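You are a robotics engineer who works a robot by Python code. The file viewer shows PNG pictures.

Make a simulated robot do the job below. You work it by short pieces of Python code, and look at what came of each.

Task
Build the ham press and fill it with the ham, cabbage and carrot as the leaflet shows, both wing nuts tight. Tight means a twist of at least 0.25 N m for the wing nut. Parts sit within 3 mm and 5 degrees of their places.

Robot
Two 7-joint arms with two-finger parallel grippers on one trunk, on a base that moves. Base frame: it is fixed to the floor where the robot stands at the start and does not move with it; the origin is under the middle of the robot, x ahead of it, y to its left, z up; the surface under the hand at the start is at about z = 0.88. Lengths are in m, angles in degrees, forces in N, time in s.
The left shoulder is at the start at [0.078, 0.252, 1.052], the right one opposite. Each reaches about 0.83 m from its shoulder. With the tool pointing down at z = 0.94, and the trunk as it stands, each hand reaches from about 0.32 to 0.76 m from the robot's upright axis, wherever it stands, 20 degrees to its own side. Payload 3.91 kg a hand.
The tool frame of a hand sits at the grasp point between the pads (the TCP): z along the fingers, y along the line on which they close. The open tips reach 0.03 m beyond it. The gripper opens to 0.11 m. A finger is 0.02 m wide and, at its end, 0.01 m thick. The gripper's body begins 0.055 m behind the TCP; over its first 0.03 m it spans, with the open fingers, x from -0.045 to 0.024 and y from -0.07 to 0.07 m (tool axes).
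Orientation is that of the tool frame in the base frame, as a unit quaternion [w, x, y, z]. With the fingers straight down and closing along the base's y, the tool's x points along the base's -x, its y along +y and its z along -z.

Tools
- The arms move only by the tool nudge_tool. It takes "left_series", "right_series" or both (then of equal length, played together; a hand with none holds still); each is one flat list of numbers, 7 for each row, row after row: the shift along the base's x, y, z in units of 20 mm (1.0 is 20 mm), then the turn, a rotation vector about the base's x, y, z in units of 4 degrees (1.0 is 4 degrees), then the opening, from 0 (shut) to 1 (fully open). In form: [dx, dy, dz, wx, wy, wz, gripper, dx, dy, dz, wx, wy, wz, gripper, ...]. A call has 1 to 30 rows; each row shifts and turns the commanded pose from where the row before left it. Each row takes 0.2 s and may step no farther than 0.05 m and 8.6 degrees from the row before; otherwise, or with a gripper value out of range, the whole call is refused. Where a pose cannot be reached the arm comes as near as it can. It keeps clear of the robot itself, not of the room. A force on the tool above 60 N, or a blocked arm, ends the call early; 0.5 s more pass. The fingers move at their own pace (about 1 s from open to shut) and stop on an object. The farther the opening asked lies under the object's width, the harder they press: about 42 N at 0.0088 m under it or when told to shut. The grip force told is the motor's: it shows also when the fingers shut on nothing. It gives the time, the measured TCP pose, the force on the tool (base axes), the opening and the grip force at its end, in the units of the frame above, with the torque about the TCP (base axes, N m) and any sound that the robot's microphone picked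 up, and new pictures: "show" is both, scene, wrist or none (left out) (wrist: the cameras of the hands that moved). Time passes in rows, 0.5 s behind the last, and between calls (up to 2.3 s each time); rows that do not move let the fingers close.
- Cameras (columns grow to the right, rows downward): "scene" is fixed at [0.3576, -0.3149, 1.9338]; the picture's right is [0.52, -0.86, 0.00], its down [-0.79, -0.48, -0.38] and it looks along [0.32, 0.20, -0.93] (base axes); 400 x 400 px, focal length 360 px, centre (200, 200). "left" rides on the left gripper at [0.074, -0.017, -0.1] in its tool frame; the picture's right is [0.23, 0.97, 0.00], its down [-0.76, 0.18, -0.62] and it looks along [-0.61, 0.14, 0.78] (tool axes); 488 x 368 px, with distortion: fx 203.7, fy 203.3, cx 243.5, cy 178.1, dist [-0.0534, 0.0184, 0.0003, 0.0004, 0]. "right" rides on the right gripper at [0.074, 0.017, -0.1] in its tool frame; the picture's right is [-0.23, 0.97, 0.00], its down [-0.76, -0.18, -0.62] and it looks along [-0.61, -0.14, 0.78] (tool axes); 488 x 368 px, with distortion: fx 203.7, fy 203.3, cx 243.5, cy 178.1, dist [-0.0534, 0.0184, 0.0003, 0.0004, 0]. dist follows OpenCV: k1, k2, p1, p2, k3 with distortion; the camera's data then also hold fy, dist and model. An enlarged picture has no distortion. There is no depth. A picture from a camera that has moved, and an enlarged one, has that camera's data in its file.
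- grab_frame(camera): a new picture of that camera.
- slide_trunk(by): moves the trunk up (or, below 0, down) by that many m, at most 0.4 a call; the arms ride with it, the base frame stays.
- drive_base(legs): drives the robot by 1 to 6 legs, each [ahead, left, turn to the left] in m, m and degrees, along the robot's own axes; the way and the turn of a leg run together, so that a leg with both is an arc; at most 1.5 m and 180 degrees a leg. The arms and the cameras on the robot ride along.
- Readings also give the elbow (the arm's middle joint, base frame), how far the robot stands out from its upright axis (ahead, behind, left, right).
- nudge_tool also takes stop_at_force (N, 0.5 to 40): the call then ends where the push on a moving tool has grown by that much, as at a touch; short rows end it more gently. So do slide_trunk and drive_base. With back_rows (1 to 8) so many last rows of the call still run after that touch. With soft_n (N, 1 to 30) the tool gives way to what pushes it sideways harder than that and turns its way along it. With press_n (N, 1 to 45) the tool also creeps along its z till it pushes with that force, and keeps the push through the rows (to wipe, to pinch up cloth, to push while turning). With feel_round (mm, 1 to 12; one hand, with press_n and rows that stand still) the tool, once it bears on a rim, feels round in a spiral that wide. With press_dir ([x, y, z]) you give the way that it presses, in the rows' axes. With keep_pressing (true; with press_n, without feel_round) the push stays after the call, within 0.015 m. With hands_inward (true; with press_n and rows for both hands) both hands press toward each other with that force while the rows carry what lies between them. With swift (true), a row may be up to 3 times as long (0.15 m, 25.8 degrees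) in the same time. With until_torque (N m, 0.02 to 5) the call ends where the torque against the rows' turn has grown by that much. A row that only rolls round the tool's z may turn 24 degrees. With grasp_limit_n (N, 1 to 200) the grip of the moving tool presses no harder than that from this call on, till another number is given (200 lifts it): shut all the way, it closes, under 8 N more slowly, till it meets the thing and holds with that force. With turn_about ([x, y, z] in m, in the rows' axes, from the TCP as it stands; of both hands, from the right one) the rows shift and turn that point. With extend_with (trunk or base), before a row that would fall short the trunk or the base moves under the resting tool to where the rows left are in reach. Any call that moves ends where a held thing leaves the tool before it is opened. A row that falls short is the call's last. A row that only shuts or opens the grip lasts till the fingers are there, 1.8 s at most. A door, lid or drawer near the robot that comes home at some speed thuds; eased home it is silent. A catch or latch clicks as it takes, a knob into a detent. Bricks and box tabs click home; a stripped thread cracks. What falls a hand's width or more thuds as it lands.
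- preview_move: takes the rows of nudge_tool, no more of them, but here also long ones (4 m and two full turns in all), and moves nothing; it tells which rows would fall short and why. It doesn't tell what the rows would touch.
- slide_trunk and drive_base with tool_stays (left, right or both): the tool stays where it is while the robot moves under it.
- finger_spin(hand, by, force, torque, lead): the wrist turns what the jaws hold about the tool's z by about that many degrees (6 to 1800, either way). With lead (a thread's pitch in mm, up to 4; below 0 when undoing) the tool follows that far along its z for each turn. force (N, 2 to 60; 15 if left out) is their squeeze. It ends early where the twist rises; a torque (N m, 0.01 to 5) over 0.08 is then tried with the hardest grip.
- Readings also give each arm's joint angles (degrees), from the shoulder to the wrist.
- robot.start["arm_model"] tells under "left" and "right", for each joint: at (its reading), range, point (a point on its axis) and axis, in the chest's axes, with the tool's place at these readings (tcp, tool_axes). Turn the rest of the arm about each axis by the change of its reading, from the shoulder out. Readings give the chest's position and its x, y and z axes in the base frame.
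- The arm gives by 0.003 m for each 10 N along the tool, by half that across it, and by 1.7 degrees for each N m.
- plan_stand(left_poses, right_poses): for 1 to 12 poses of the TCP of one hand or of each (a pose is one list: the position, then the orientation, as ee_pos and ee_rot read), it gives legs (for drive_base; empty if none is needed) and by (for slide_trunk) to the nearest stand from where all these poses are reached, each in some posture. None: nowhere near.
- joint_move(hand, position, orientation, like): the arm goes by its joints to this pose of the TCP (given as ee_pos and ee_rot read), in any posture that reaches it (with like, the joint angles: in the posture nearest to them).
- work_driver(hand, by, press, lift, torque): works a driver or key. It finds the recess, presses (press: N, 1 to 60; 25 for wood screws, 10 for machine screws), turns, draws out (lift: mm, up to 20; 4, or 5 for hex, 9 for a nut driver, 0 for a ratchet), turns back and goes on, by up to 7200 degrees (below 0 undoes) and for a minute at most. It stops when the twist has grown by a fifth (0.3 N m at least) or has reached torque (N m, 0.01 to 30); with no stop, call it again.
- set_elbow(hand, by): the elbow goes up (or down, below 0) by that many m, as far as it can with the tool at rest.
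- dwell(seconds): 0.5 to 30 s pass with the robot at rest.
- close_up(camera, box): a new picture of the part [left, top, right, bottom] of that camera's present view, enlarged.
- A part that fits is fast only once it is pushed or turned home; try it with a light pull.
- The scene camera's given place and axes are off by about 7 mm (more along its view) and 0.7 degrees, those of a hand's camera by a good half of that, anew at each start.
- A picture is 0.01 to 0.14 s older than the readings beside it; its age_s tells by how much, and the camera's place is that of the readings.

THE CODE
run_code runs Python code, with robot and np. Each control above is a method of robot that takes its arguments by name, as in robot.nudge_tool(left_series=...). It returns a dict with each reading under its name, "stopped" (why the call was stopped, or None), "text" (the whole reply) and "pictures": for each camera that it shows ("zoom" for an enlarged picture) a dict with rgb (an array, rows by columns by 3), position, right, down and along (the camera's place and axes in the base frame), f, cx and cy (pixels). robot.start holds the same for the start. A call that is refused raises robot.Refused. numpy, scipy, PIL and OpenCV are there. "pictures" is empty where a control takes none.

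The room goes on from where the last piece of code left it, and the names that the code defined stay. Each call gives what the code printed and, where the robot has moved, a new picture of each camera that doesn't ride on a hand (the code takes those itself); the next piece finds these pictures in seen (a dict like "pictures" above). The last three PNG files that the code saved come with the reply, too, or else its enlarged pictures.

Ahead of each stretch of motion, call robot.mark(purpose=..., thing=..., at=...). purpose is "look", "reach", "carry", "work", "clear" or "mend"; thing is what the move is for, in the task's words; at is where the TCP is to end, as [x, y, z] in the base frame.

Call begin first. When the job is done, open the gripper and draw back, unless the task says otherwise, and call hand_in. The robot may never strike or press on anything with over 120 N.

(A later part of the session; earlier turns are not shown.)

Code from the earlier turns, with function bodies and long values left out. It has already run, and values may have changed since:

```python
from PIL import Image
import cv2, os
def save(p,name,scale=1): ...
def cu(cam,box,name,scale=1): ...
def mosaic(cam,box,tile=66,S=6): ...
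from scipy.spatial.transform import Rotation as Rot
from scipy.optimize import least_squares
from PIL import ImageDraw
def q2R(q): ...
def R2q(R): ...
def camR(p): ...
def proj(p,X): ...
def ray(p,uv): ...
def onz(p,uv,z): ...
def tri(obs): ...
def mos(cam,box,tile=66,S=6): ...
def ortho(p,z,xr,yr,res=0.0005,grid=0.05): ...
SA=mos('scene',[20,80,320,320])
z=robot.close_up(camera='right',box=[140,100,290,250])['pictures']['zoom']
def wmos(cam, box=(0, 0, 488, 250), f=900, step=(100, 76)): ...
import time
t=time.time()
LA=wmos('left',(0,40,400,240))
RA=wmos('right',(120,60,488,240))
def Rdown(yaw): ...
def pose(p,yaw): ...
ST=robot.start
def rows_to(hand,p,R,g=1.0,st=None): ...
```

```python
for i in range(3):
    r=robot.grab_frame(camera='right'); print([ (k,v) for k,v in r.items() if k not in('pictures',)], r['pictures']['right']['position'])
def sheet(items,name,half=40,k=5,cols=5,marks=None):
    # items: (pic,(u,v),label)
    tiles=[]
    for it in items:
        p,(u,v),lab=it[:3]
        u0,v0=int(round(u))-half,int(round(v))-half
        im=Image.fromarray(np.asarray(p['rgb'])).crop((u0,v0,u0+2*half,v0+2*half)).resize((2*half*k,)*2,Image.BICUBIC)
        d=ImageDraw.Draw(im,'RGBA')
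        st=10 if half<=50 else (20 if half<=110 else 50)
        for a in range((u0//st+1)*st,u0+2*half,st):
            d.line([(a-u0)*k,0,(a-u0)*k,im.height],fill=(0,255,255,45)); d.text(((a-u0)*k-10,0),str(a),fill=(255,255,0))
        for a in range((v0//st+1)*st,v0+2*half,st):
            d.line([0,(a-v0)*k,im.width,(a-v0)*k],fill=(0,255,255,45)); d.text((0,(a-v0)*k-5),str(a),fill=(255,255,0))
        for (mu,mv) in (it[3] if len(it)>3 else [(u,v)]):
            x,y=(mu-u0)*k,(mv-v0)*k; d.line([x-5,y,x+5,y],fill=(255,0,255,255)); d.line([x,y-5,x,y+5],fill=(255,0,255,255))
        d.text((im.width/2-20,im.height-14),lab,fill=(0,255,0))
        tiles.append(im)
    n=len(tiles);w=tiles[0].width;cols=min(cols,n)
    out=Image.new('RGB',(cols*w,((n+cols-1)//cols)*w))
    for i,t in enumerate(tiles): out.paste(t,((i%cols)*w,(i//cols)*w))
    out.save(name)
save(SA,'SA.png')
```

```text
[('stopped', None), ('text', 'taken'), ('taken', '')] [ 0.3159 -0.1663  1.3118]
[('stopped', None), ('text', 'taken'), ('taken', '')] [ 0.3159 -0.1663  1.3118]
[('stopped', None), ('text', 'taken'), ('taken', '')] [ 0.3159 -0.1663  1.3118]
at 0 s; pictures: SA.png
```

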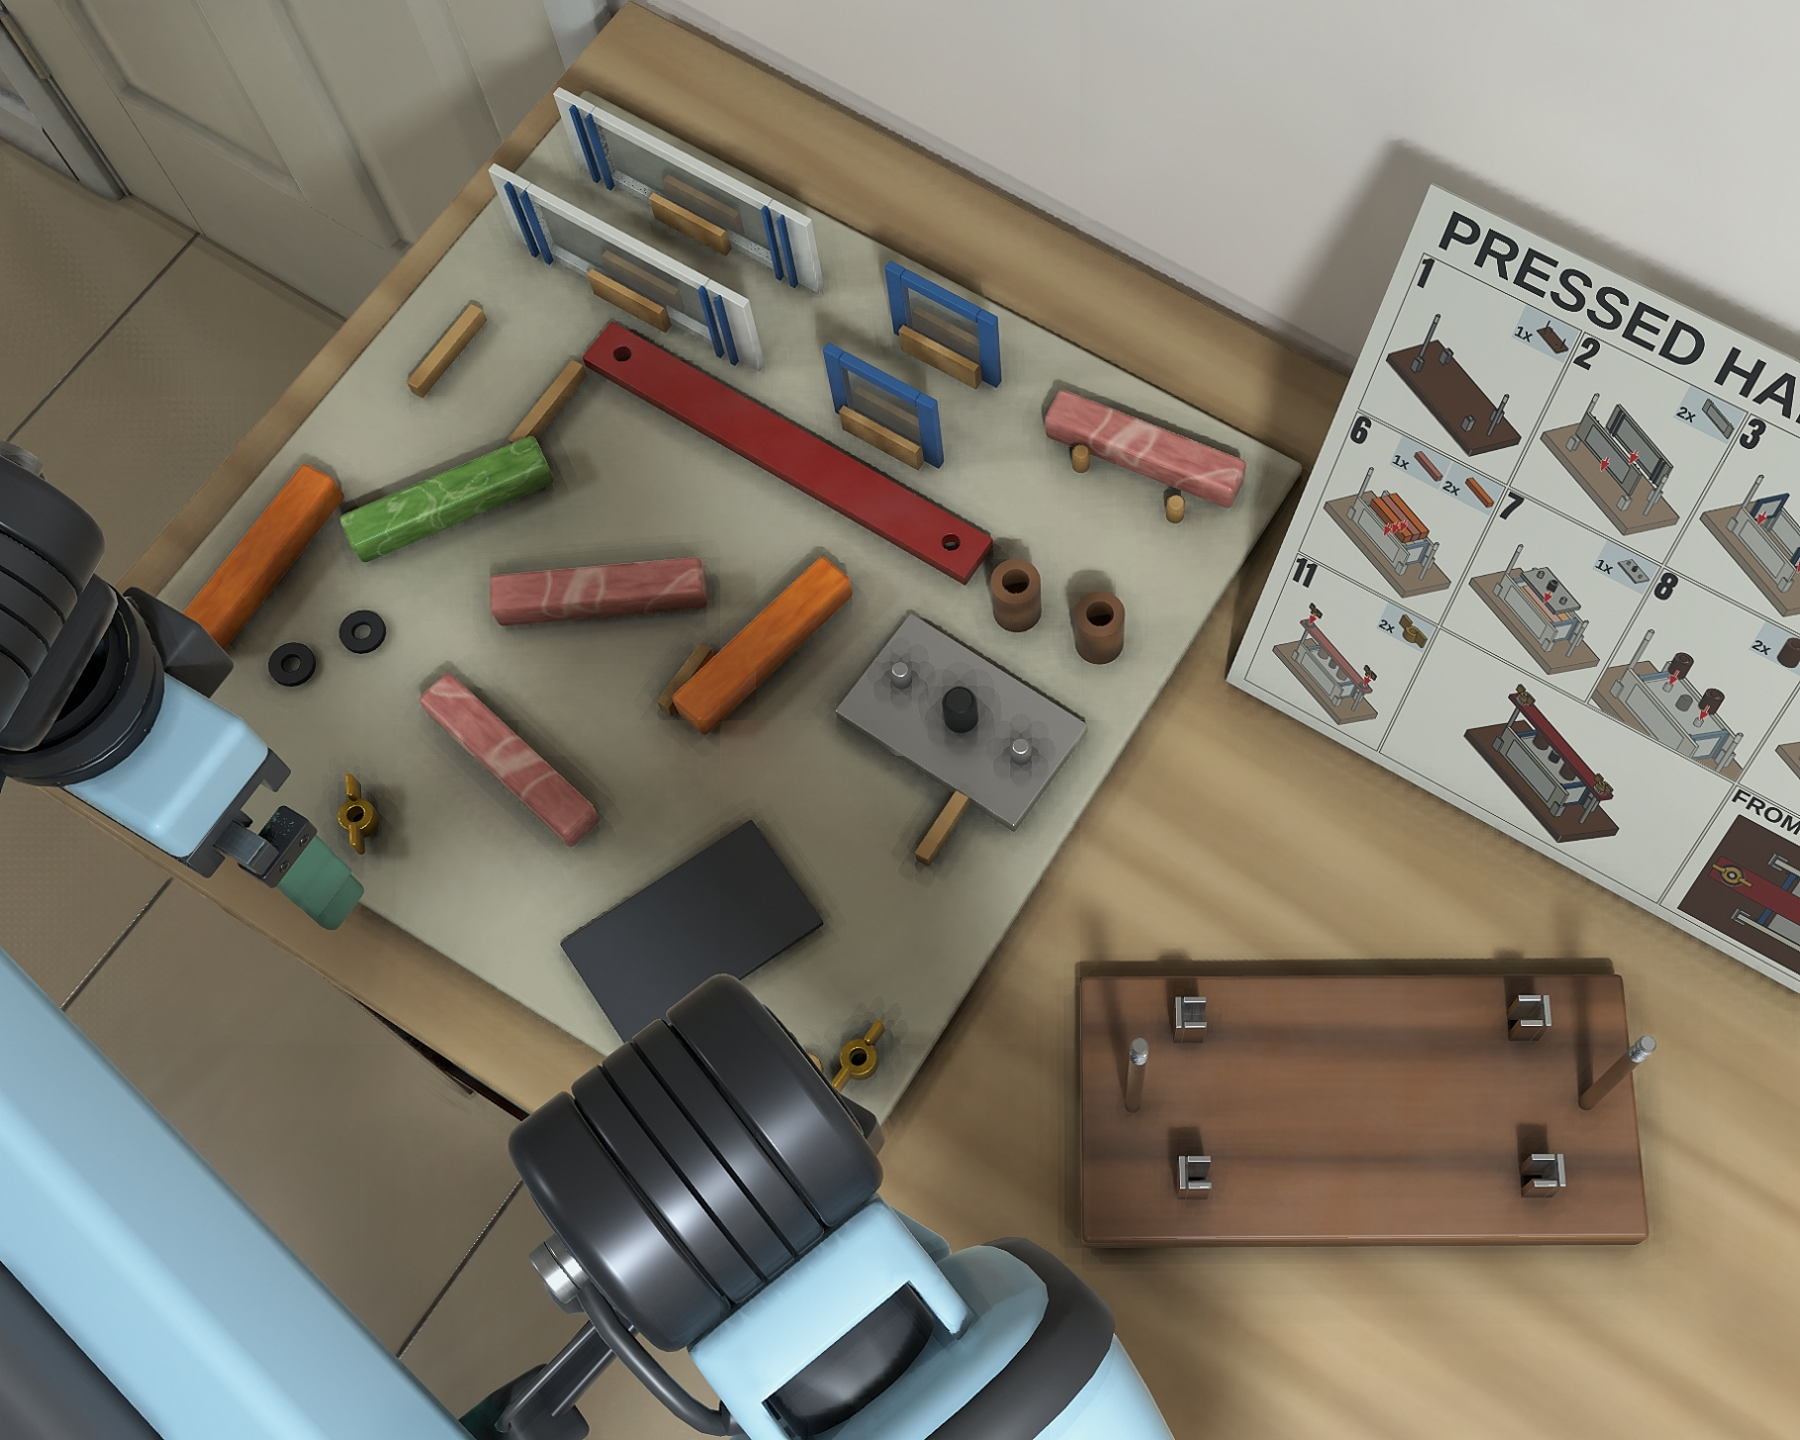

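```python
OBS0={
'wash1':{'S':(291,663),'L':(1386,503),'R':(1639,151)},
'wash2':{'S':(362,631),'L':(1323,552),'R':(1552,237)},
'nutL':{'S':(355,814),'L':(1255,376),'R':(1484,82)},
'nutR':{'S':(858,1057),'L':(562,281),'R':(780,288)},
'barL':{'S':(622,354),'L':(1172,818),'R':(1367,583)},
'barR':{'S':(951,542),'L':(823,758),'R':(987,635)},
'linA':{'S':(561,943),'L':(969,301),'R':(1144,146)},
'linB':{'S':(752,821),'L':(849,490)},
'linC':{'L':(822,197),'R':(1001,114)},
'pinL':{'S':(900,670),'L':(783,664)},
'pinR':{'S':(1020,747),'R':(830,572)},
'knob':{'S':(959,700),'L':(704,661),'R':(904,573)},
'rod1t':{'S':(1139,1045),'R':(539,577)},
'sw1':{'S':(494,164),'R':(1612,667)},
'sw2':{'S':(560,88),'R':(1562,735)},
}
PIC={'S':SA,'L':LA,'R':RA}
it=[(PIC[c],uv,k+c) for k,o in OBS0.items() for c,uv in o.items()]
sheet(it[:18],'a.png',half=25,k=6,cols=6); sheet(it[18:],'b.png',half=25,k=6,cols=6)
for k,o in OBS0.items(): print(k,*tri([(PIC[c],uv) for c,uv in o.items()]))
sheet([(SA,(1191,1015),'s1'),(SA,(1194,1175),'s2'),(SA,(1531,1015),'s3'),(SA,(1546,1175),'s4'),(RA,(555,515),'s1'),(RA,(452,435),'s2'),(RA,(368,665),'s3'),(RA,(264,600),'s4'),(LA,(235,450),'s1'),(LA,(55,280),'s2')],'c.png',half=45,k=5,cols=4)
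```

```text
wash1 [0.5356 0.2723 0.8933] [array([6.5, 4.7]), array([6.7, 0.6]), array([2.8, 2.4])]
wash2 [0.5697 0.252  0.8935] [array([6.6, 4.2]), array([5.3, 0.5]), array([4.2, 1.4])]
nutL [0.4843 0.1853 0.905 ] [array([5.9, 5.8]), array([5.9, 0.9]), array([4.6, 2.8])]
nutR [ 0.509  -0.1018  0.9068] [array([ 5.4, 10.4]), array([ 2.8, -1.1]), array([9.7, 6.2])]
barL [0.775  0.2268 0.9046] [array([8.3, 4.4]), array([ 3.5, -0.3]), array([7. , 1.4])]
barR [0.7695 0.0082 0.9047] [array([8.8, 7.1]), array([ 2.4, -0.8]), array([8.7, 2.6])]
linA [0.4835 0.059  0.8963] [array([5.4, 7.7]), array([4.5, 0.1]), array([6.8, 4.6])]
linB [0.5842 0.0147 0.9042] [array([0.4, 4.1]), array([2.1, 4.1])]
linC [ 0.4559 -0.0046  0.8932] [array([ 0.7, -4.8]), array([-0.1,  4.5])]
pinL [ 0.6864 -0.0101  0.922 ] [array([1.3, 5.2]), array([2.9, 4.4])]
pinR [ 0.6872 -0.0861  0.91  ] [array([9.4, 7.3]), array([10.7,  0.5])]
knob [ 0.6874 -0.0491  0.9241] [array([7.8, 8.6]), array([ 3.4, -1.7]), array([8.8, 4.6])]
rod1t [ 0.5572 -0.2274  1.0264] [array([ 7.1, 12.5]), array([13.7,  4.7])]
sw1 [0.8182 0.334  0.9543] [array([5.1, 0.2]), array([ 6.5, -1.7])]
sw2 [0.8776 0.3319 0.9556] [array([6.2, 0.6]), array([ 7.4, -1.5])]
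at 0 s; pictures: a.png, b.png, c.png
```

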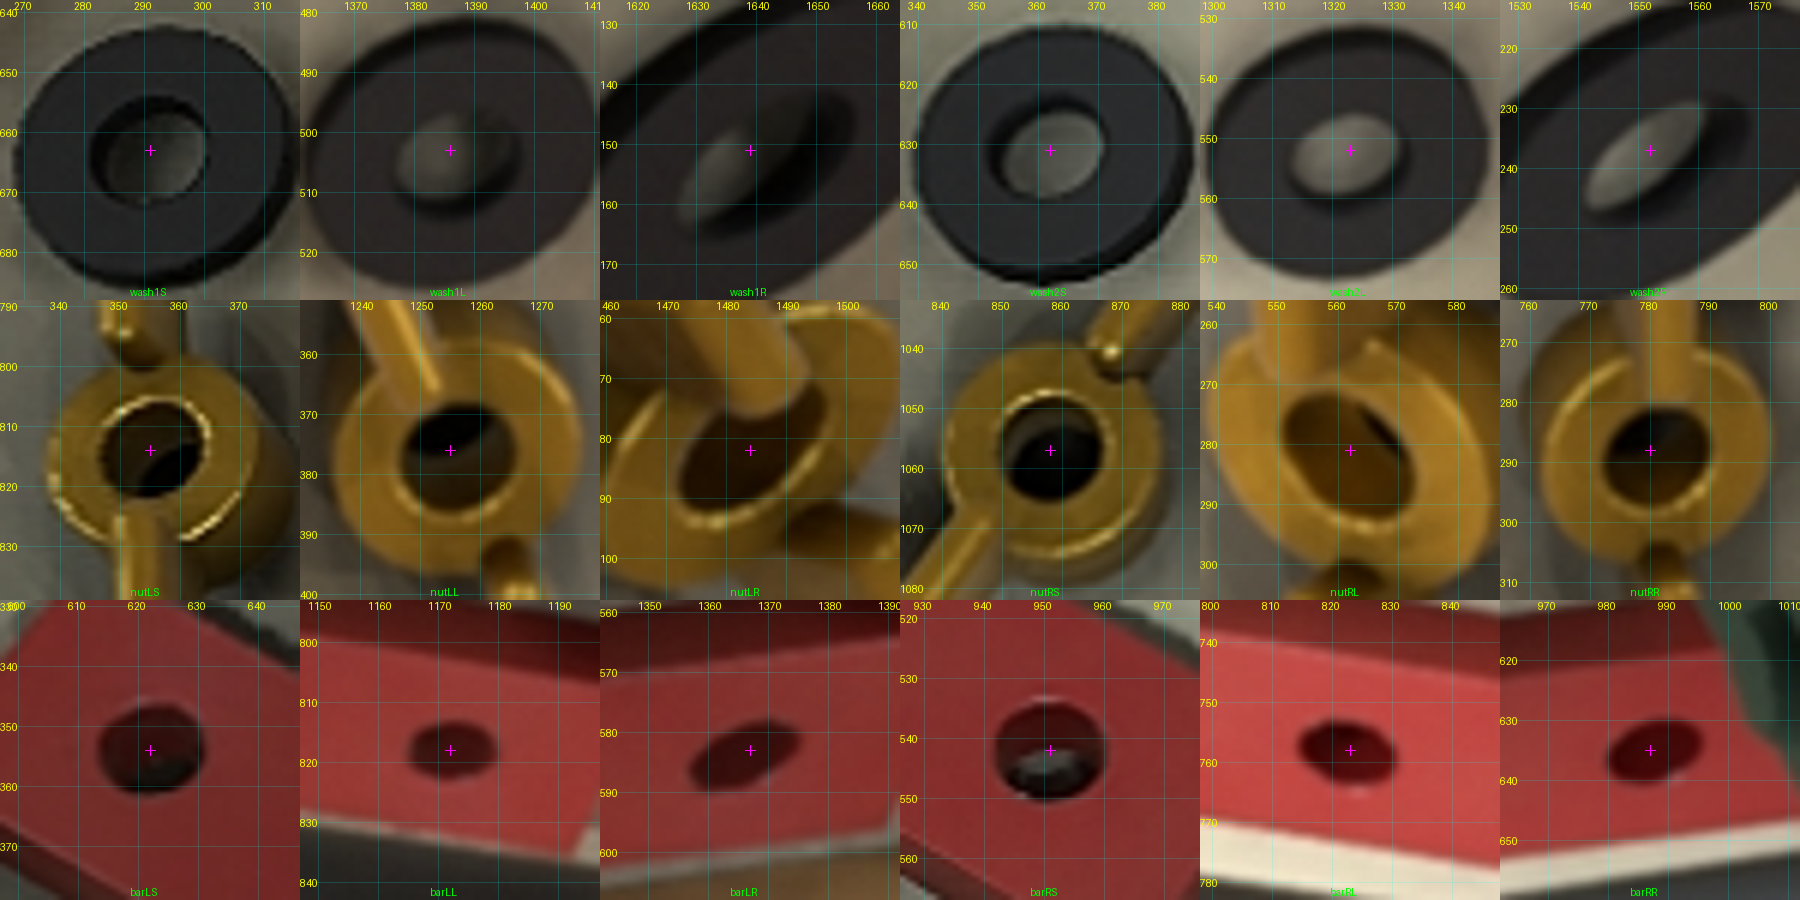

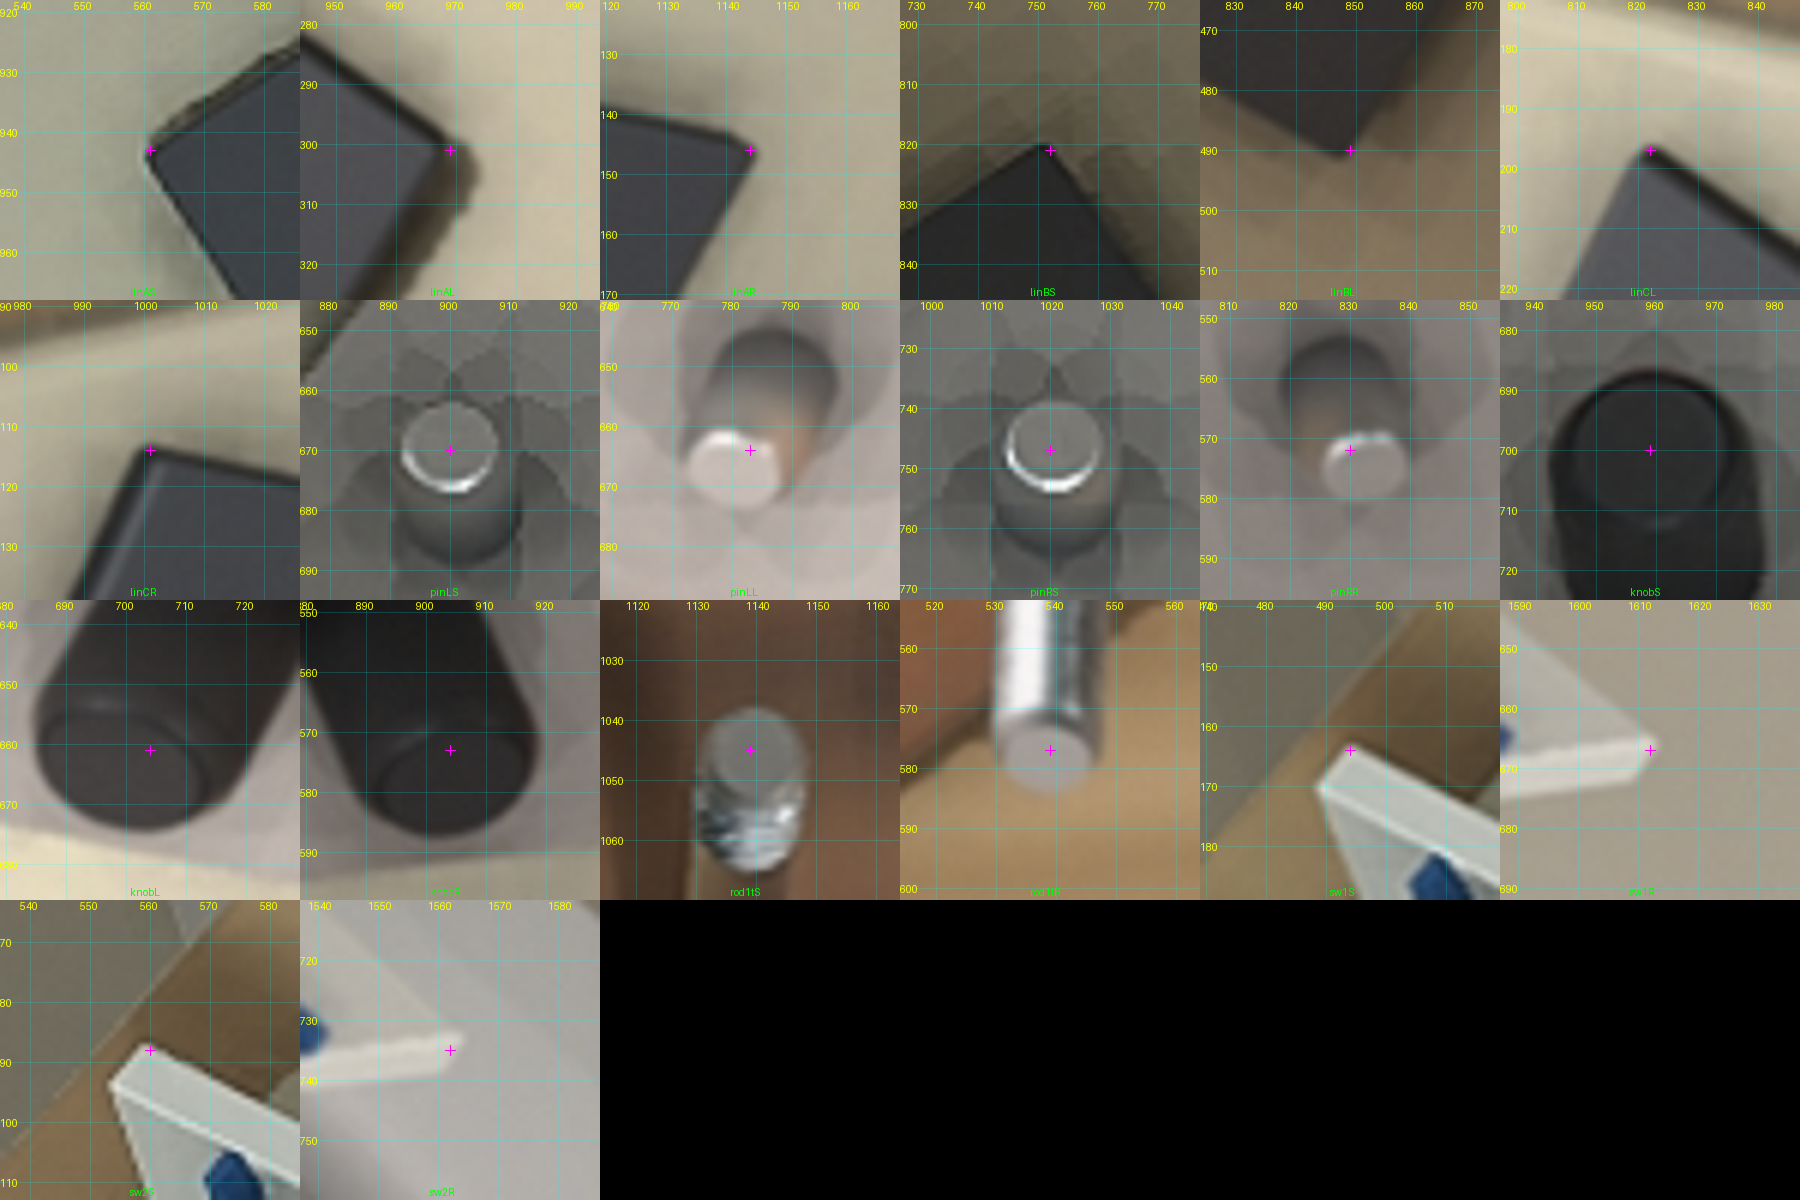

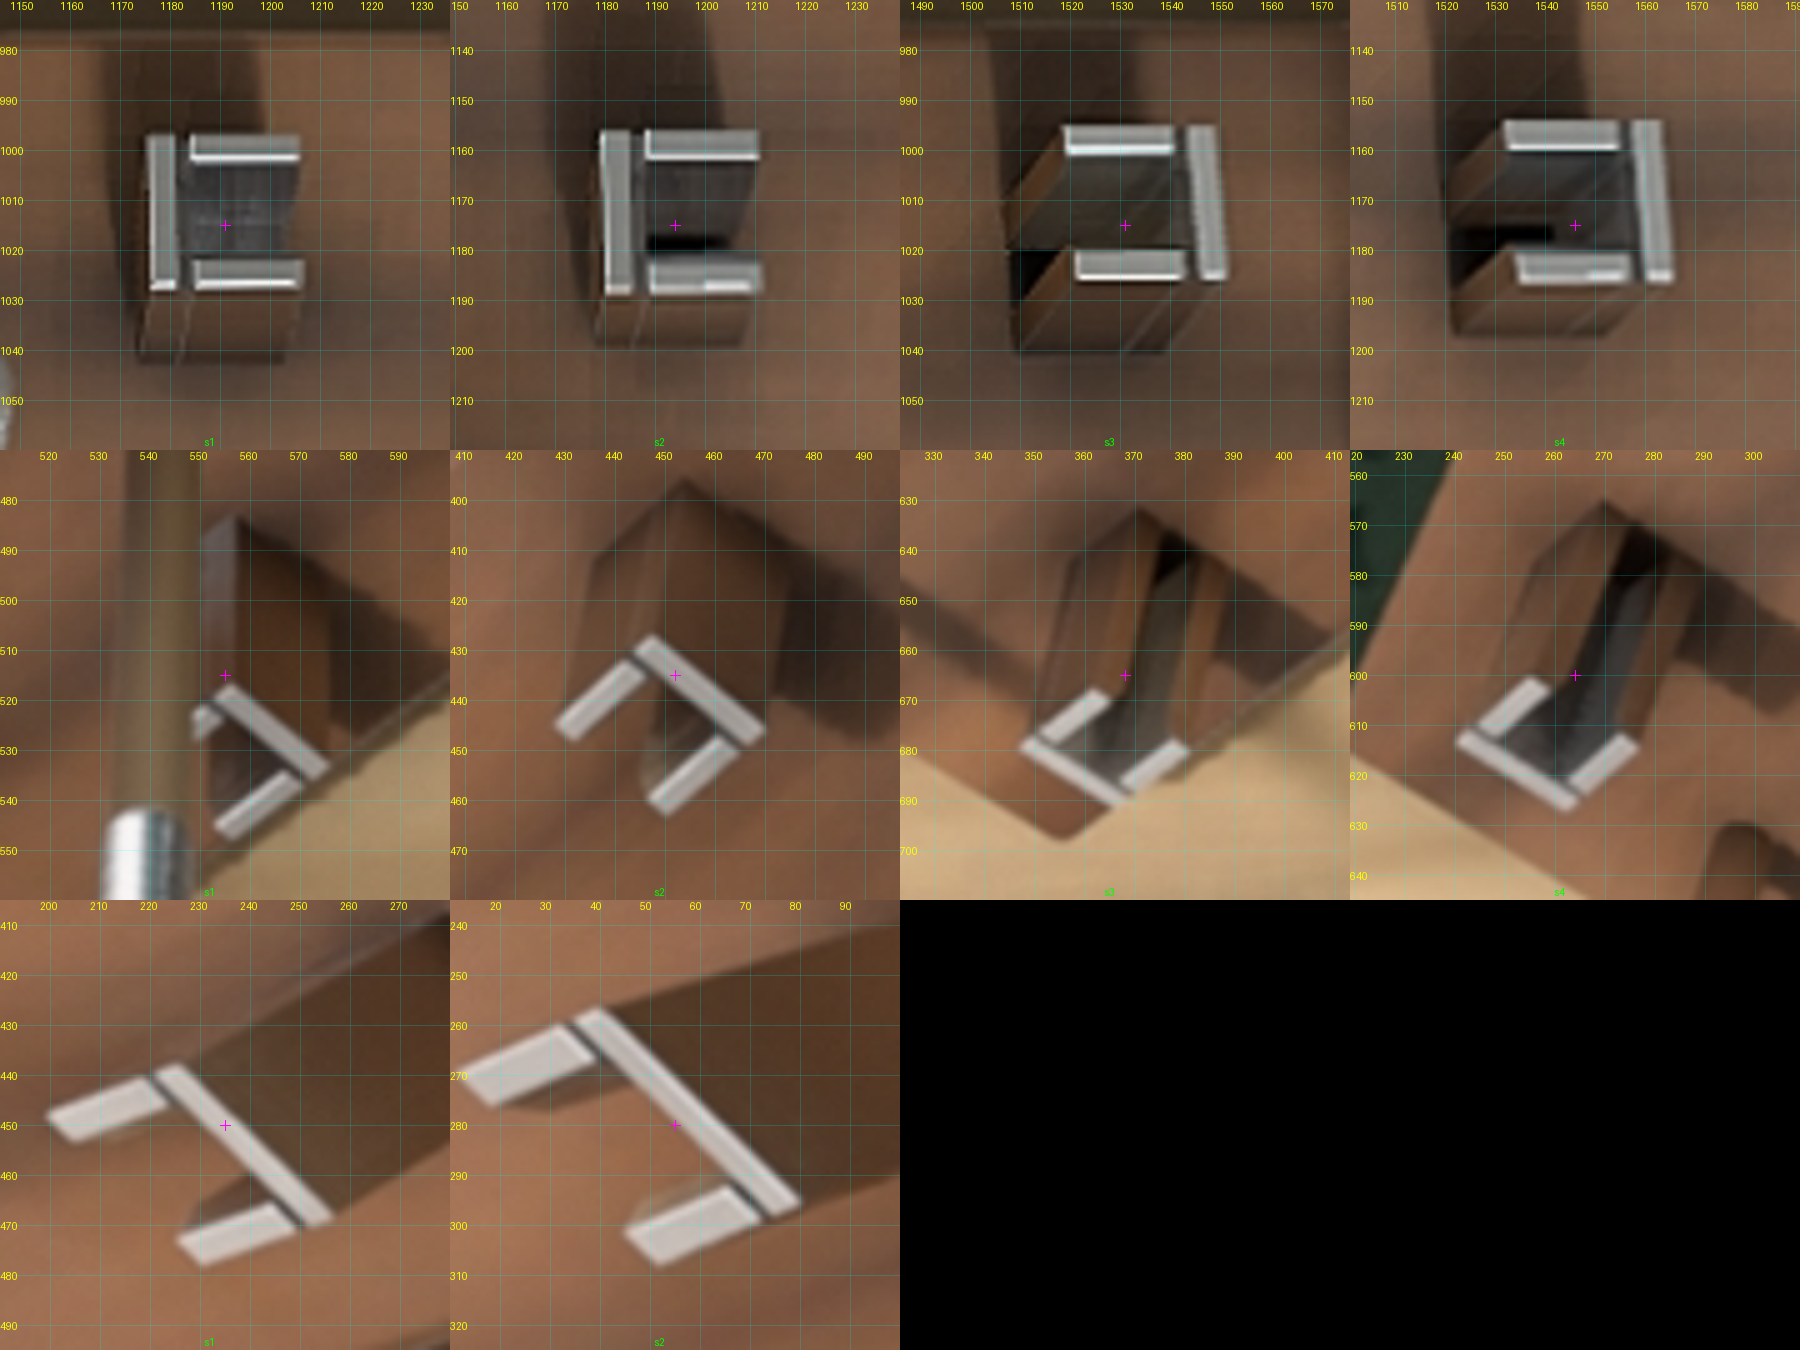

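```python
SA['cam']='scene'
OBS={
'wash1':{'S':(290.7,662.8),'L':(1387.5,504.5),'R':(1641,152.5)},
'wash2':{'S':(361.5,630.6),'L':(1323,553.8),'R':(1555,237.7)},
'nutL':{'S':(355.7,813.7),'L':(1256.3,377),'R':(1484.5,81.5)},
'nutR':{'S':(857.7,1056.5),'L':(561.7,282),'R':(781,289.3)},
'barL':{'S':(622.3,354),'L':(1172.2,818),'R':(1366,584)},
'barR':{'S':(951,542.2),'L':(822.7,758.2),'R':(987.8,635)},
'linA':{'S':(560,943.5),'L':(968.5,301.5),'R':(1145.5,146)},
'linB':{'S':(751.5,819),'L':(848,492)},
'linC':{'L':(821,199),'R':(1003,116)},
'pinL':{'S':(900,668.5),'L':(780.5,668)},
'pinR':{'S':(1020.3,745.7),'R':(832.5,575.5)},
'knob':{'S':(959,699),'L':(699,664),'R':(903,579)},
'rod1t':{'S':(1139.5,1044.7),'R':(538.7,578.7)},
'rod2t':{'S':(1648,1042)},
'sw1f':{'S':(494.5,162.5),'R':(1609.5,672)},'sw1n':{'S':(488,170),'R':(1613.5,664.5)},
'sw2f':{'S':(559.5,86.5),'R':(1561,738.5)},'sw2n':{'S':(553,94),'R':(1564.5,732)},
's1e':{'S':(1178.5,1012.3),'R':(564.7,526.3),'L':(238.7,454)},
's2e':{'S':(1182.3,1172.3),'R':(457,437.8),'L':(57.6,277.5)},
's3e':{'S':(1547.3,1010.3),'R':(358.3,684.5)},
's4e':{'S':(1561.3,1170.3),'R':(252.7,619)},
's1f':{'S':(1195,999.5),'R':(561.7,540.8),'L':(237.3,471.7)},'s1n':{'S':(1195.8,1025),'L':(212,446.8)},
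's2f':{'S':(1199.3,1159),'R':(455.6,455),'L':(58.7,299.8)},'s2n':{'S':(1200,1185.7),'R':(437,439.8),'L':(25.5,268)},
's3f':{'S':(1529.7,998),'R':(374,683.2)},'s3n':{'S':(1532,1023),'R':(358,672.8)},
's4f':{'S':(1543,1157),'R':(269.8,617.7)},'s4n':{'S':(1545.3,1183.7),'R':(251.8,606.8)},
}
LEVEL=[['wash1','wash2'],['nutL','nutR'],['barL','barR'],['linA','linB','linC'],['pinL','pinR'],['sw1f','sw1n','sw2f','sw2n'],['rod1t','rod2t'],[k for k in OBS if k[0]=='s' and k[1] in '1234']]
CAL={'scene':np.zeros(6),'left':np.zeros(6),'right':np.zeros(6)}
def corr(p,c=None,e=None):
    # c: mount error in camera axes (m, rad); e: this picture's own pose error (base axes)
    if c is None: c=CAL[p['cam']]
    R=camR(p); q={k:v for k,v in p.items()}
    pos=p['position']+R@c[:3]; R2=R@Rot.from_rotvec(c[3:]).as_matrix()
    if e is not None: pos=pos+e[:3]; R2=Rot.from_rotvec(e[3:]).as_matrix()@R2
    q.update(position=pos,right=R2[:,0],down=R2[:,1],along=R2[:,2]); return q
PT={};PE={}
def bundle(sp=0.001,sr=0.1,verbose=True,extra=None):
    global CAL
    names=list(OBS); pics=sorted({c for o in OBS.values() for c in o}); hp=[c for c in pics if PIC[c]['cam']!='scene']
    cams=['scene','left','right']
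    X0=[]
    for n in names:
        o=OBS[n]
        if n in PT: X0.append(PT[n])
        elif len(o)>1: X0.append(tri([(corr(PIC[c]),uv) for c,uv in o.items()])[0])
        else:
            c=list(o)[0]; X0.append(onz(corr(PIC[c]),o[c],0.95))
    x0=np.concatenate([np.concatenate([CAL[c] for c in cams]),np.concatenate([PE.get(c,np.zeros(6)) for c in hp]),np.ravel(X0)])
    idx={n:i for i,n in enumerate(names)}
    per={c:([idx[n] for n in names if c in OBS[n]],np.array([OBS[n][c] for n in names if c in OBS[n]])) for c in pics}
    def un(x):
        C={c:x[6*i:6*i+6] for i,c in enumerate(cams)}; E={c:x[18+6*i:24+6*i] for i,c in enumerate(hp)}
        return C,E,x[18+6*len(hp):].reshape(-1,3)
    def f(x,det=False):
        C,E,X=un(x); r=[];D={}
        for c in pics:
            p=corr(PIC[c],C[PIC[c]['cam']],E.get(c)); ii,uv=per[c]
            d=proj(p,X[ii])-uv; D[c]=d; r.append(d.ravel()/PIC[c].get('sig',0.8))
        if det: return D
        r.append(C['scene']/np.r_[[.005,.005,.008],[np.radians(.5)]*3])
        for c in('left','right'): r.append(C[c]/np.r_[[.003]*3,[np.radians(.3)]*3])
        for c in hp: r.append(E[c]/np.r_[[PIC[c].get('sp',sp)]*3,[np.radians(PIC[c].get('sr',sr))]*3])
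        for g in LEVEL:
            g=[n for n in g if n in idx]
            if len(g)>1:
                z=X[[idx[n] for n in g],2]; r.append((z-z.mean())/0.0003)
        if extra: r.append(np.atleast_1d(extra(C,E,{n:X[idx[n]] for n in names})))
        return np.concatenate(r)
    s=least_squares(f,x0,x_scale=1e-3,loss='soft_l1',f_scale=2)
    C,E,X=un(s.x); CAL={c:C[c].copy() for c in C}
    PE.update({c:E[c].copy() for c in E}); PT.update({n:X[idx[n]].copy() for n in names})
    D=f(s.x,True)
    if verbose:
        for c in cams: print(c,np.round(C[c][:3]*1000,1),np.round(np.degrees(C[c][3:]),2))
        for c in pics:
            d=np.linalg.norm(D[c],axis=1); print(c,'rms %.2f'%np.sqrt((d**2).mean()),'worst',names[per[c][0][d.argmax()]],'%.1f'%d.max(), (np.round(E[c][:3]*1000,1),np.round(np.degrees(E[c][3:]),2)) if c in E else '')
def cp(c): return corr(PIC[c],None,PE.get(c))
bundle(sp=0.0015)
for n in PT: print(n,PT[n])
```

```text
scene [ 1.1  2.5 -4.8] [-0.28  0.19  0.27]
left [-0.8 -0.8 -0.8] [0.18 0.06 0.16]
right [2.4 0.6 1. ] [-0.02 -0.01 -0.26]
L rms 0.20 worst wash2 0.4 (array([-0.2, -0.3,  0. ]), array([ 0.01,  0.02, -0.01]))
R rms 0.33 worst knob 1.1 (array([ 0.4,  0.5, -0.1]), array([-0.02,  0.  ,  0.02]))
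S rms 0.29 worst knob 1.0 
wash1 [0.5319 0.2669 0.898 ]
wash2 [0.5656 0.2468 0.8981]
nutL [0.4817 0.1821 0.9066]
nutR [ 0.507  -0.1037  0.9065]
barL [0.7716 0.2231 0.9046]
barR [0.7662 0.0057 0.9045]
linA [0.4805 0.0564 0.8984]
linB [0.5836 0.0113 0.8984]
linC [ 0.4542 -0.0046  0.8984]
pinL [ 0.686  -0.0147  0.9185]
pinR [ 0.6813 -0.0899  0.9185]
knob [ 0.6841 -0.0526  0.9278]
rod1t [ 0.5551 -0.2297  1.0276]
rod2t [ 0.6677 -0.416   1.0276]
sw1f [0.8124 0.3242 0.9596]
sw1n [0.8066 0.324  0.9595]
sw2f [0.8716 0.3236 0.9596]
sw2n [0.8657 0.3234 0.9596]
s1e [ 0.5979 -0.2288  0.9379]
s2e [ 0.5335 -0.2677  0.9378]
s3e [ 0.6882 -0.3782  0.9379]
s4e [ 0.6235 -0.4171  0.9379]
s1f [ 0.6072 -0.2325  0.9379]
s1n [ 0.5969 -0.2387  0.9378]
s2f [ 0.5428 -0.2713  0.9378]
s2n [ 0.5324 -0.2776  0.9378]
s3f [ 0.6892 -0.3684  0.9379]
s3n [ 0.6788 -0.3747  0.9378]
s4f [ 0.6247 -0.4071  0.9379]
s4n [ 0.6144 -0.4134  0.9379]
at 0 s; pictures: none, as the robot has not moved
```

```python
Sc=cp('S')
def vert(p,xy,uv):
    s=least_squares(lambda z:proj(p,[xy[0],xy[1],z[0]])[0]-uv,[0.9]); return s.x[0],s.fun
t=onz(Sc,(1521,1026),0.9379); print('board z',vert(Sc,t,(1508,1040.5)))
t=onz(Sc,(1534.5,1187),0.9379); print('board z',vert(Sc,t,(1521.5,1197.3)))
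print('rod base',vert(cp('L'),PT['rod1t'],(255,328)),vert(cp('R'),PT['rod1t'],(544,427)))
def pressframe():
    c=np.mean([PT['s%de'%i] for i in range(1,5)],0)
    a=(PT['s3e']+PT['s4e']-PT['s1e']-PT['s2e']); a[2]=0;a/=np.linalg.norm(a)
    return c,a,np.array([-a[1],a[0],0])
PC,PA,PB=pressframe(); print(PC,np.degrees(np.arctan2(PA[1],PA[0])))
for n in PT:
    if n[0]=='s' and n[1] in '1234' or n[:3]=='rod': print(n,np.round([(PT[n]-PC)@PA*1000,(PT[n]-PC)@PB*1000],1))
sheet([(SA,(525,215),'sw1 L'),(SA,(730,325),'sw1 R'),(SA,(590,140),'sw2 L'),(SA,(790,245),'sw2R'),(SA,(880,405),'ew1'),(SA,(940,325),'ew2')],'a.png',half=75,k=4,cols=3)
ortho(Sc,0.916,(0.5,0.92),(-0.14,0.37),res=0.0003,grid=0.02).save('b.png')
```

```text
board z (np.float64(0.9074100651656596), array([1.0223, 0.8003]))
board z (np.float64(0.9081507784947446), array([0.6166, 0.6945]))
rod base (np.float64(0.9074982115964049), array([0.1489, 0.3157])) (np.float64(0.9068721413258433), array([0.6158, 0.0228]))
[ 0.6108 -0.3229  0.9379] -58.8911487226127
rod1t [-108.6    0.6]
rod2t [109.1   0.7]
s1e [-87.2  37.6]
s2e [-87.2 -37.6]
s3e [87.3 37.7]
s4e [ 87.2 -37.7]
s1f [-79.3  43.7]
s1n [-79.3  31.6]
s2f [-79.3 -31.5]
s2n [-79.3 -43.7]
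s3f [79.5 43.7]
s3n [79.5 31.5]
s4f [ 79.3 -31.6]
s4n [ 79.3 -43.7]
at 0 s; pictures: a.png, b.png
```

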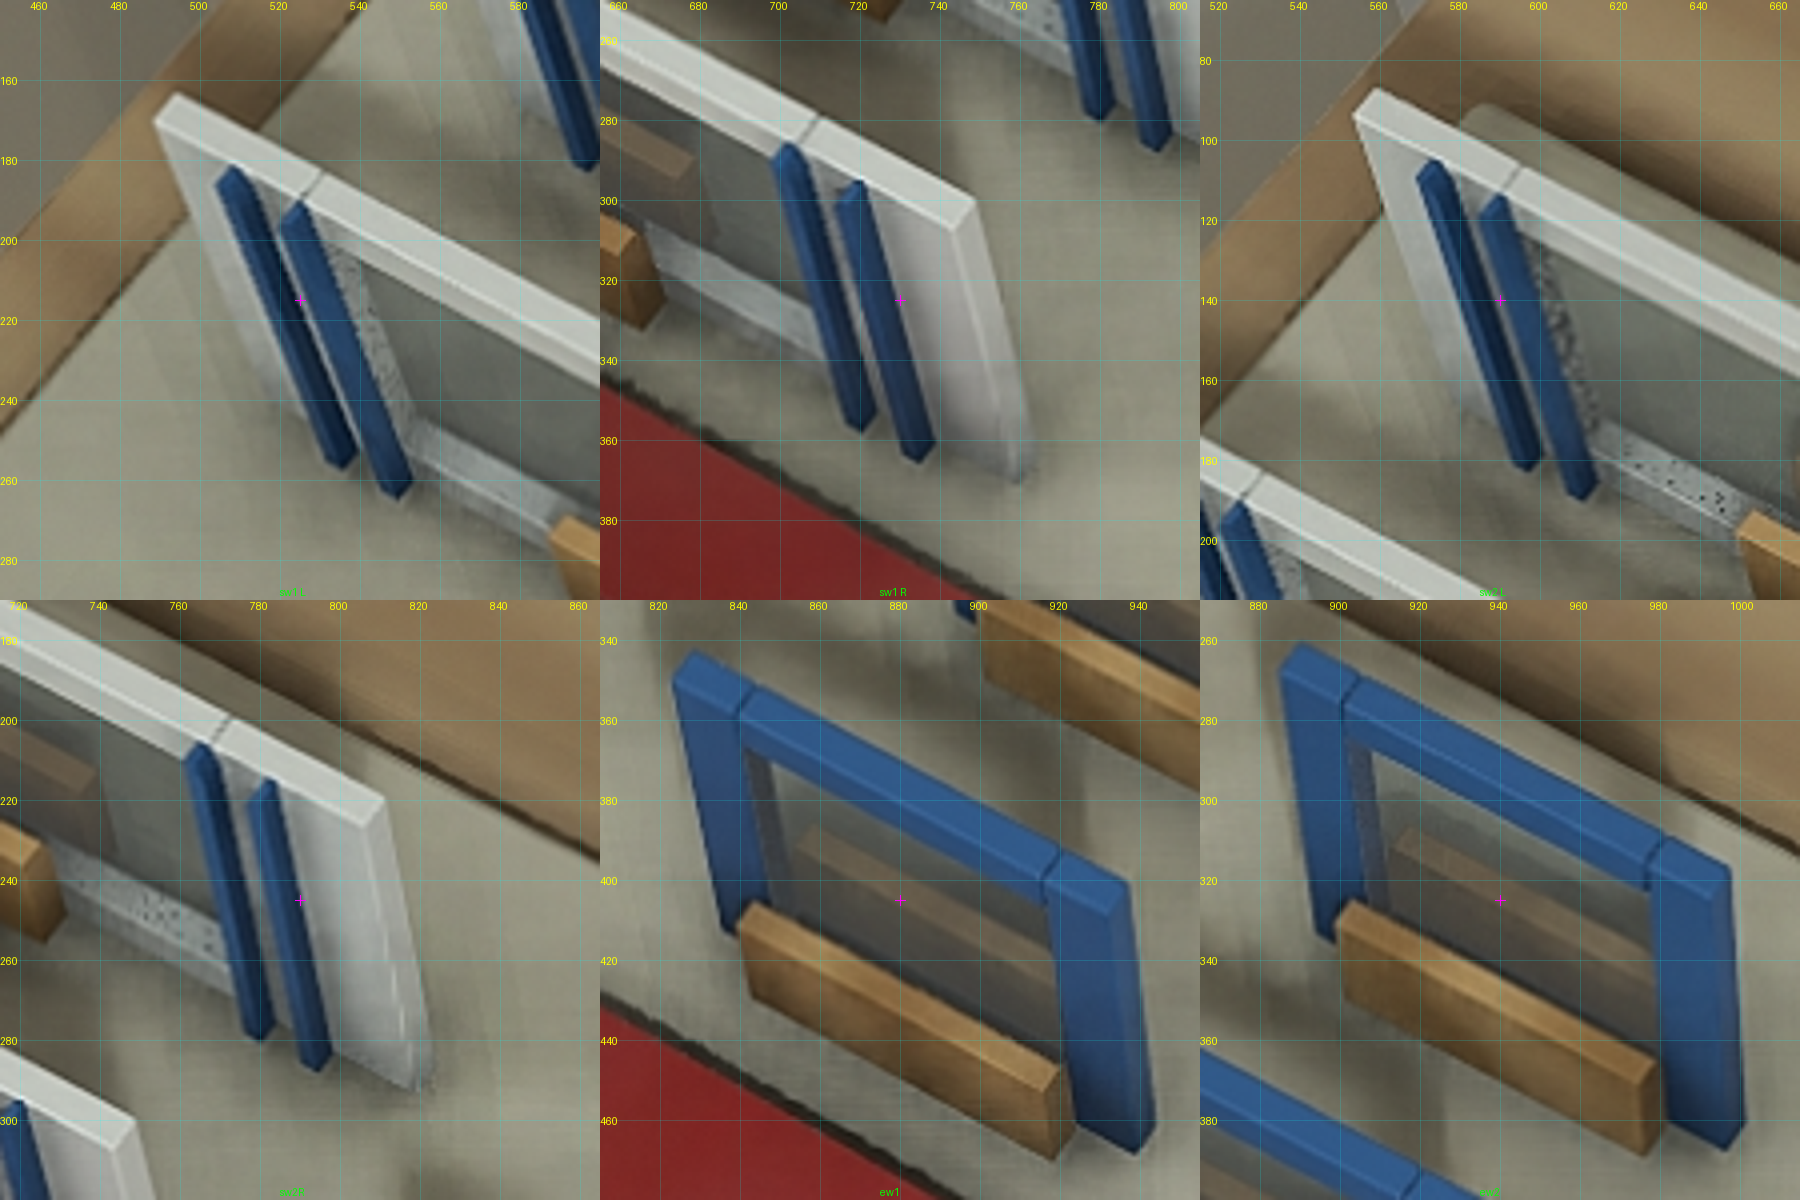

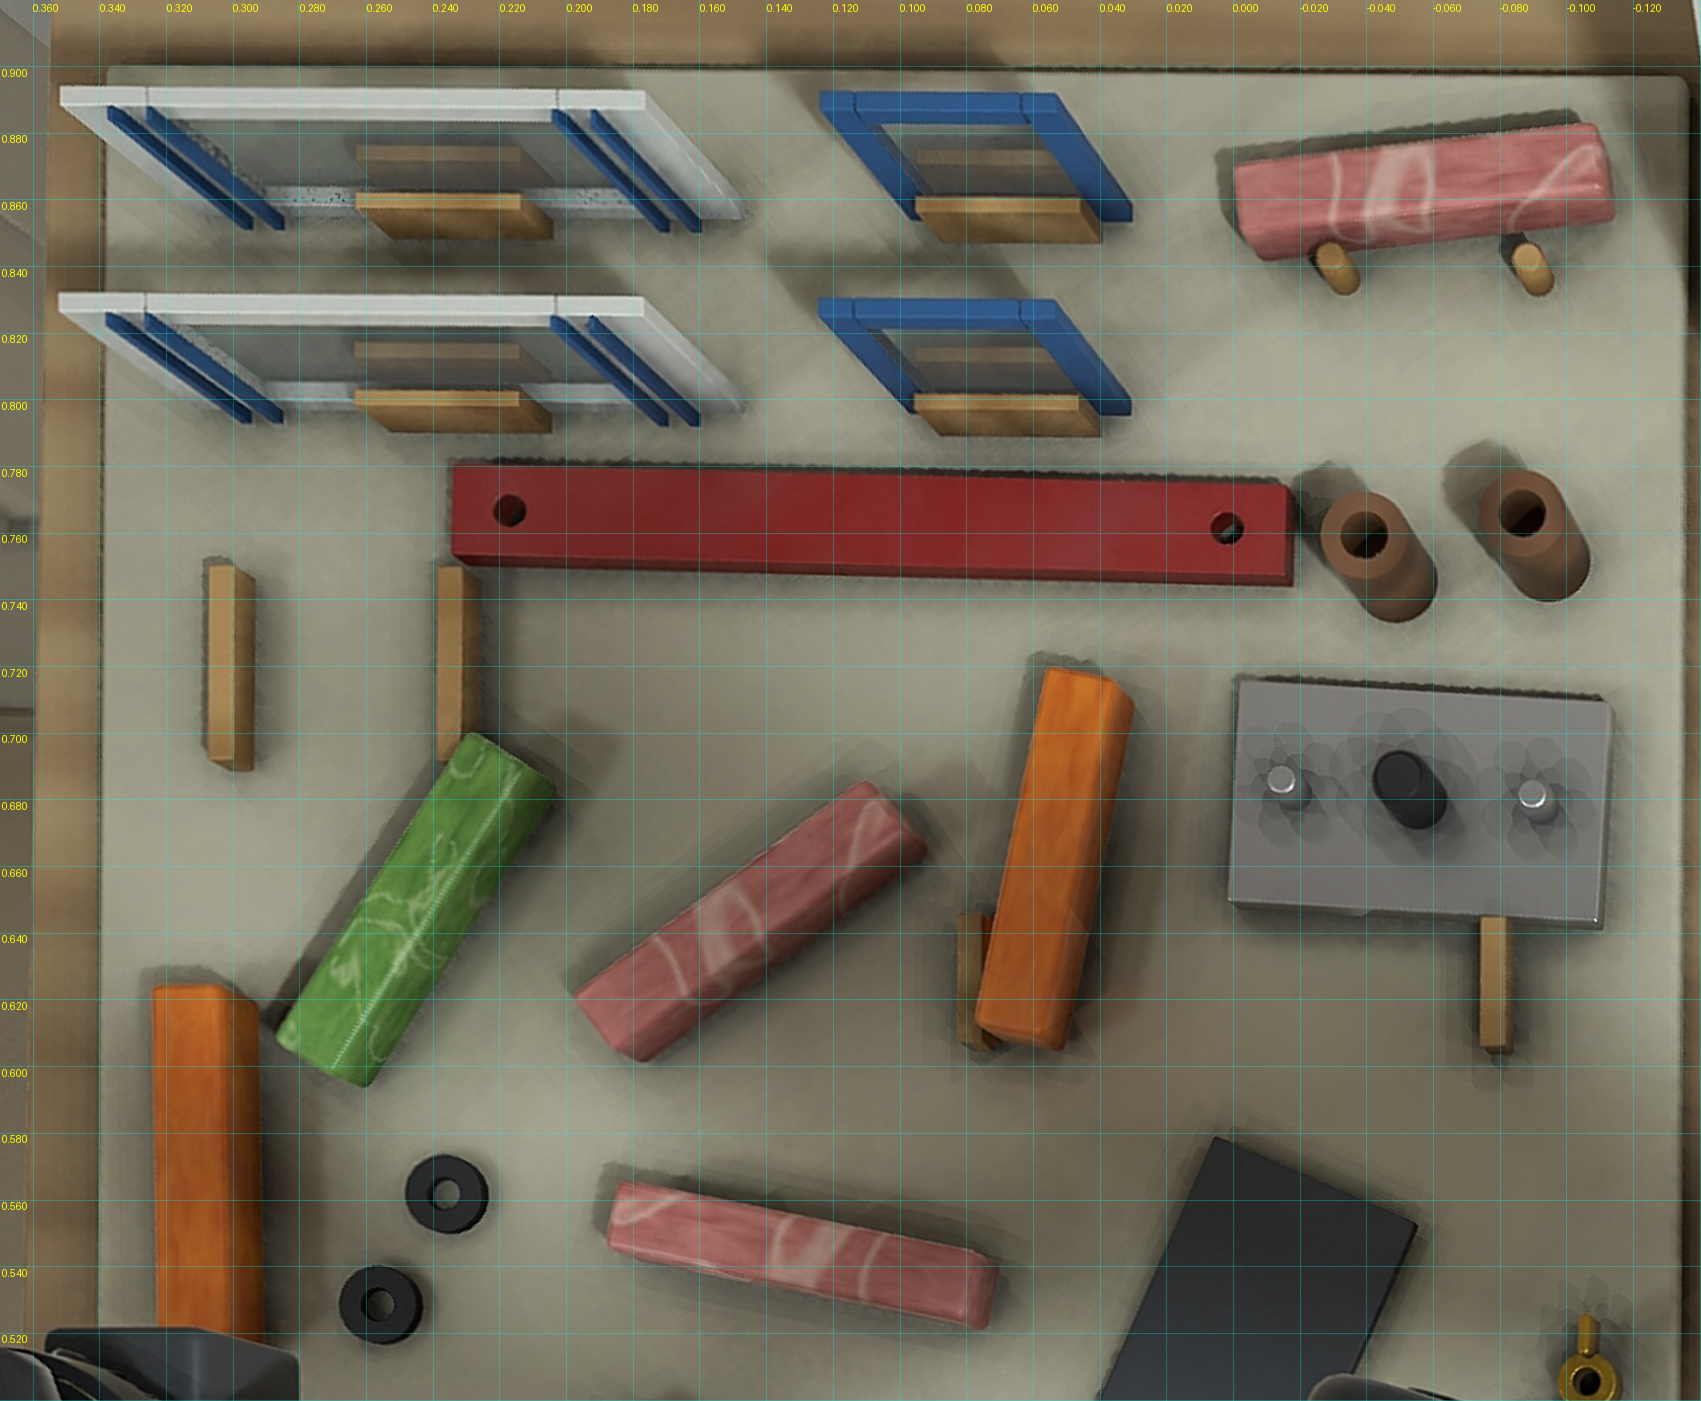

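```python
zt=0.9596
for n,uv in dict(sw1Rf=(749.5,299.5),sw1Rn=(743.5,307.5),sw2Rf=(811.5,219),sw2Rn=(806,227),e1Lf=(828.5,342),e1Ln=(823,350),e1Rf=(937.5,400),e1Rn=(932.5,409),e2Lf=(890,260.5),e2Ln=(884.5,268),e2Rf=(997.5,316.5),e2Rn=(993,325)).items(): print(n,onz(Sc,uv,zt))
print(vert(Sc,onz(Sc,(743.5,307.5),zt),(759,371)),vert(Sc,onz(Sc,(932.5,409),zt),(939.5,469)),vert(Sc,onz(Sc,(993,325),zt),(997,388)))
for uv in [(535,257),(549.5,265),(720.5,358.5),(735,366),(539,252.5),(553,260),(724,354),(739,361),(939.5,469),(997,388)]: print(uv,onz(Sc,uv,0.8955))
AM=robot.start['arm_model']
CH0=np.array(robot.start['chest position']);CA0=np.array(robot.start['chest axes'])
def fk(hand,q,links=False):
    m=AM[hand];R=np.eye(3);t=np.zeros(3);P=[]
    for i in range(7):
        a=np.array(m['axis'][i]);a=a/np.linalg.norm(a);p=np.array(m['point'][i])
        P.append(R@p+t)
        Ri=Rot.from_rotvec(a*np.radians(q[i]-m['at'][i])).as_matrix()
        t=R@(p-Ri@p)+t;R=R@Ri
    T=np.array(m['tool_axes']).T;u,s,vt=np.linalg.svd(T);T=u@vt
    if links: return R@np.array(m['tcp'])+t,R@T,np.array(P)
    return R@np.array(m['tcp'])+t,R@T
p,R,Pj=fk('left',AM['left']['at'],True); print(CH0+CA0.T@p,CA0.T@R,CH0+Pj@CA0,sep='\n')
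```

```text
sw1Rf [0.8111 0.1559 0.9596]
sw1Rn [0.8054 0.1559 0.9596]
sw2Rf [0.8702 0.1557 0.9596]
sw2Rn [0.8645 0.1555 0.9596]
e1Lf [0.8107 0.1057 0.9596]
e1Ln [0.8051 0.1055 0.9596]
e1Rf [0.8104 0.038  0.9596]
e1Rn [0.8046 0.0374 0.9596]
e2Lf [0.8697 0.1053 0.9596]
e2Ln [0.8642 0.1052 0.9596]
e2Rf [0.8694 0.0378 0.9596]
e2Rn [0.8637 0.0371 0.9596]
(np.float64(0.8958510691121419), array([ 0.9068, -0.2352])) (np.float64(0.8952156487331915), array([ 0.3133, -0.0382])) (np.float64(0.895437993768705), array([ 0.1689, -0.0112]))
(535, 257) [0.802  0.3076 0.8955]
(549.5, 265) [0.8019 0.2973 0.8955]
(720.5, 358.5) [0.8008 0.1793 0.8955]
(735, 366) [0.801  0.1697 0.8955]
(539, 252.5) [0.8056 0.3074 0.8955]
(553, 260) [0.8056 0.2976 0.8955]
(724, 354) [0.8042 0.1793 0.8955]
(739, 361) [0.8048 0.1696 0.8955]
(939.5, 469) [0.8044 0.0374 0.8955]
(997, 388) [0.8637 0.0371 0.8955]
[0.4191 0.1091 1.1801]
[[-1.     -0.0016  0.0006]
 [-0.0016  1.     -0.0005]
 [-0.0006 -0.0005 -1.    ]]
[[0.0789 0.183  1.0529]
 [0.0789 0.253  1.0529]
 [0.1556 0.2959 1.1004]
 [0.3407 0.3698 1.2246]
 [0.3816 0.2945 1.2812]
 [0.419  0.1092 1.3701]
 [0.4191 0.1092 1.3151]]
at 0 s; pictures: none, as the robot has not moved
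```

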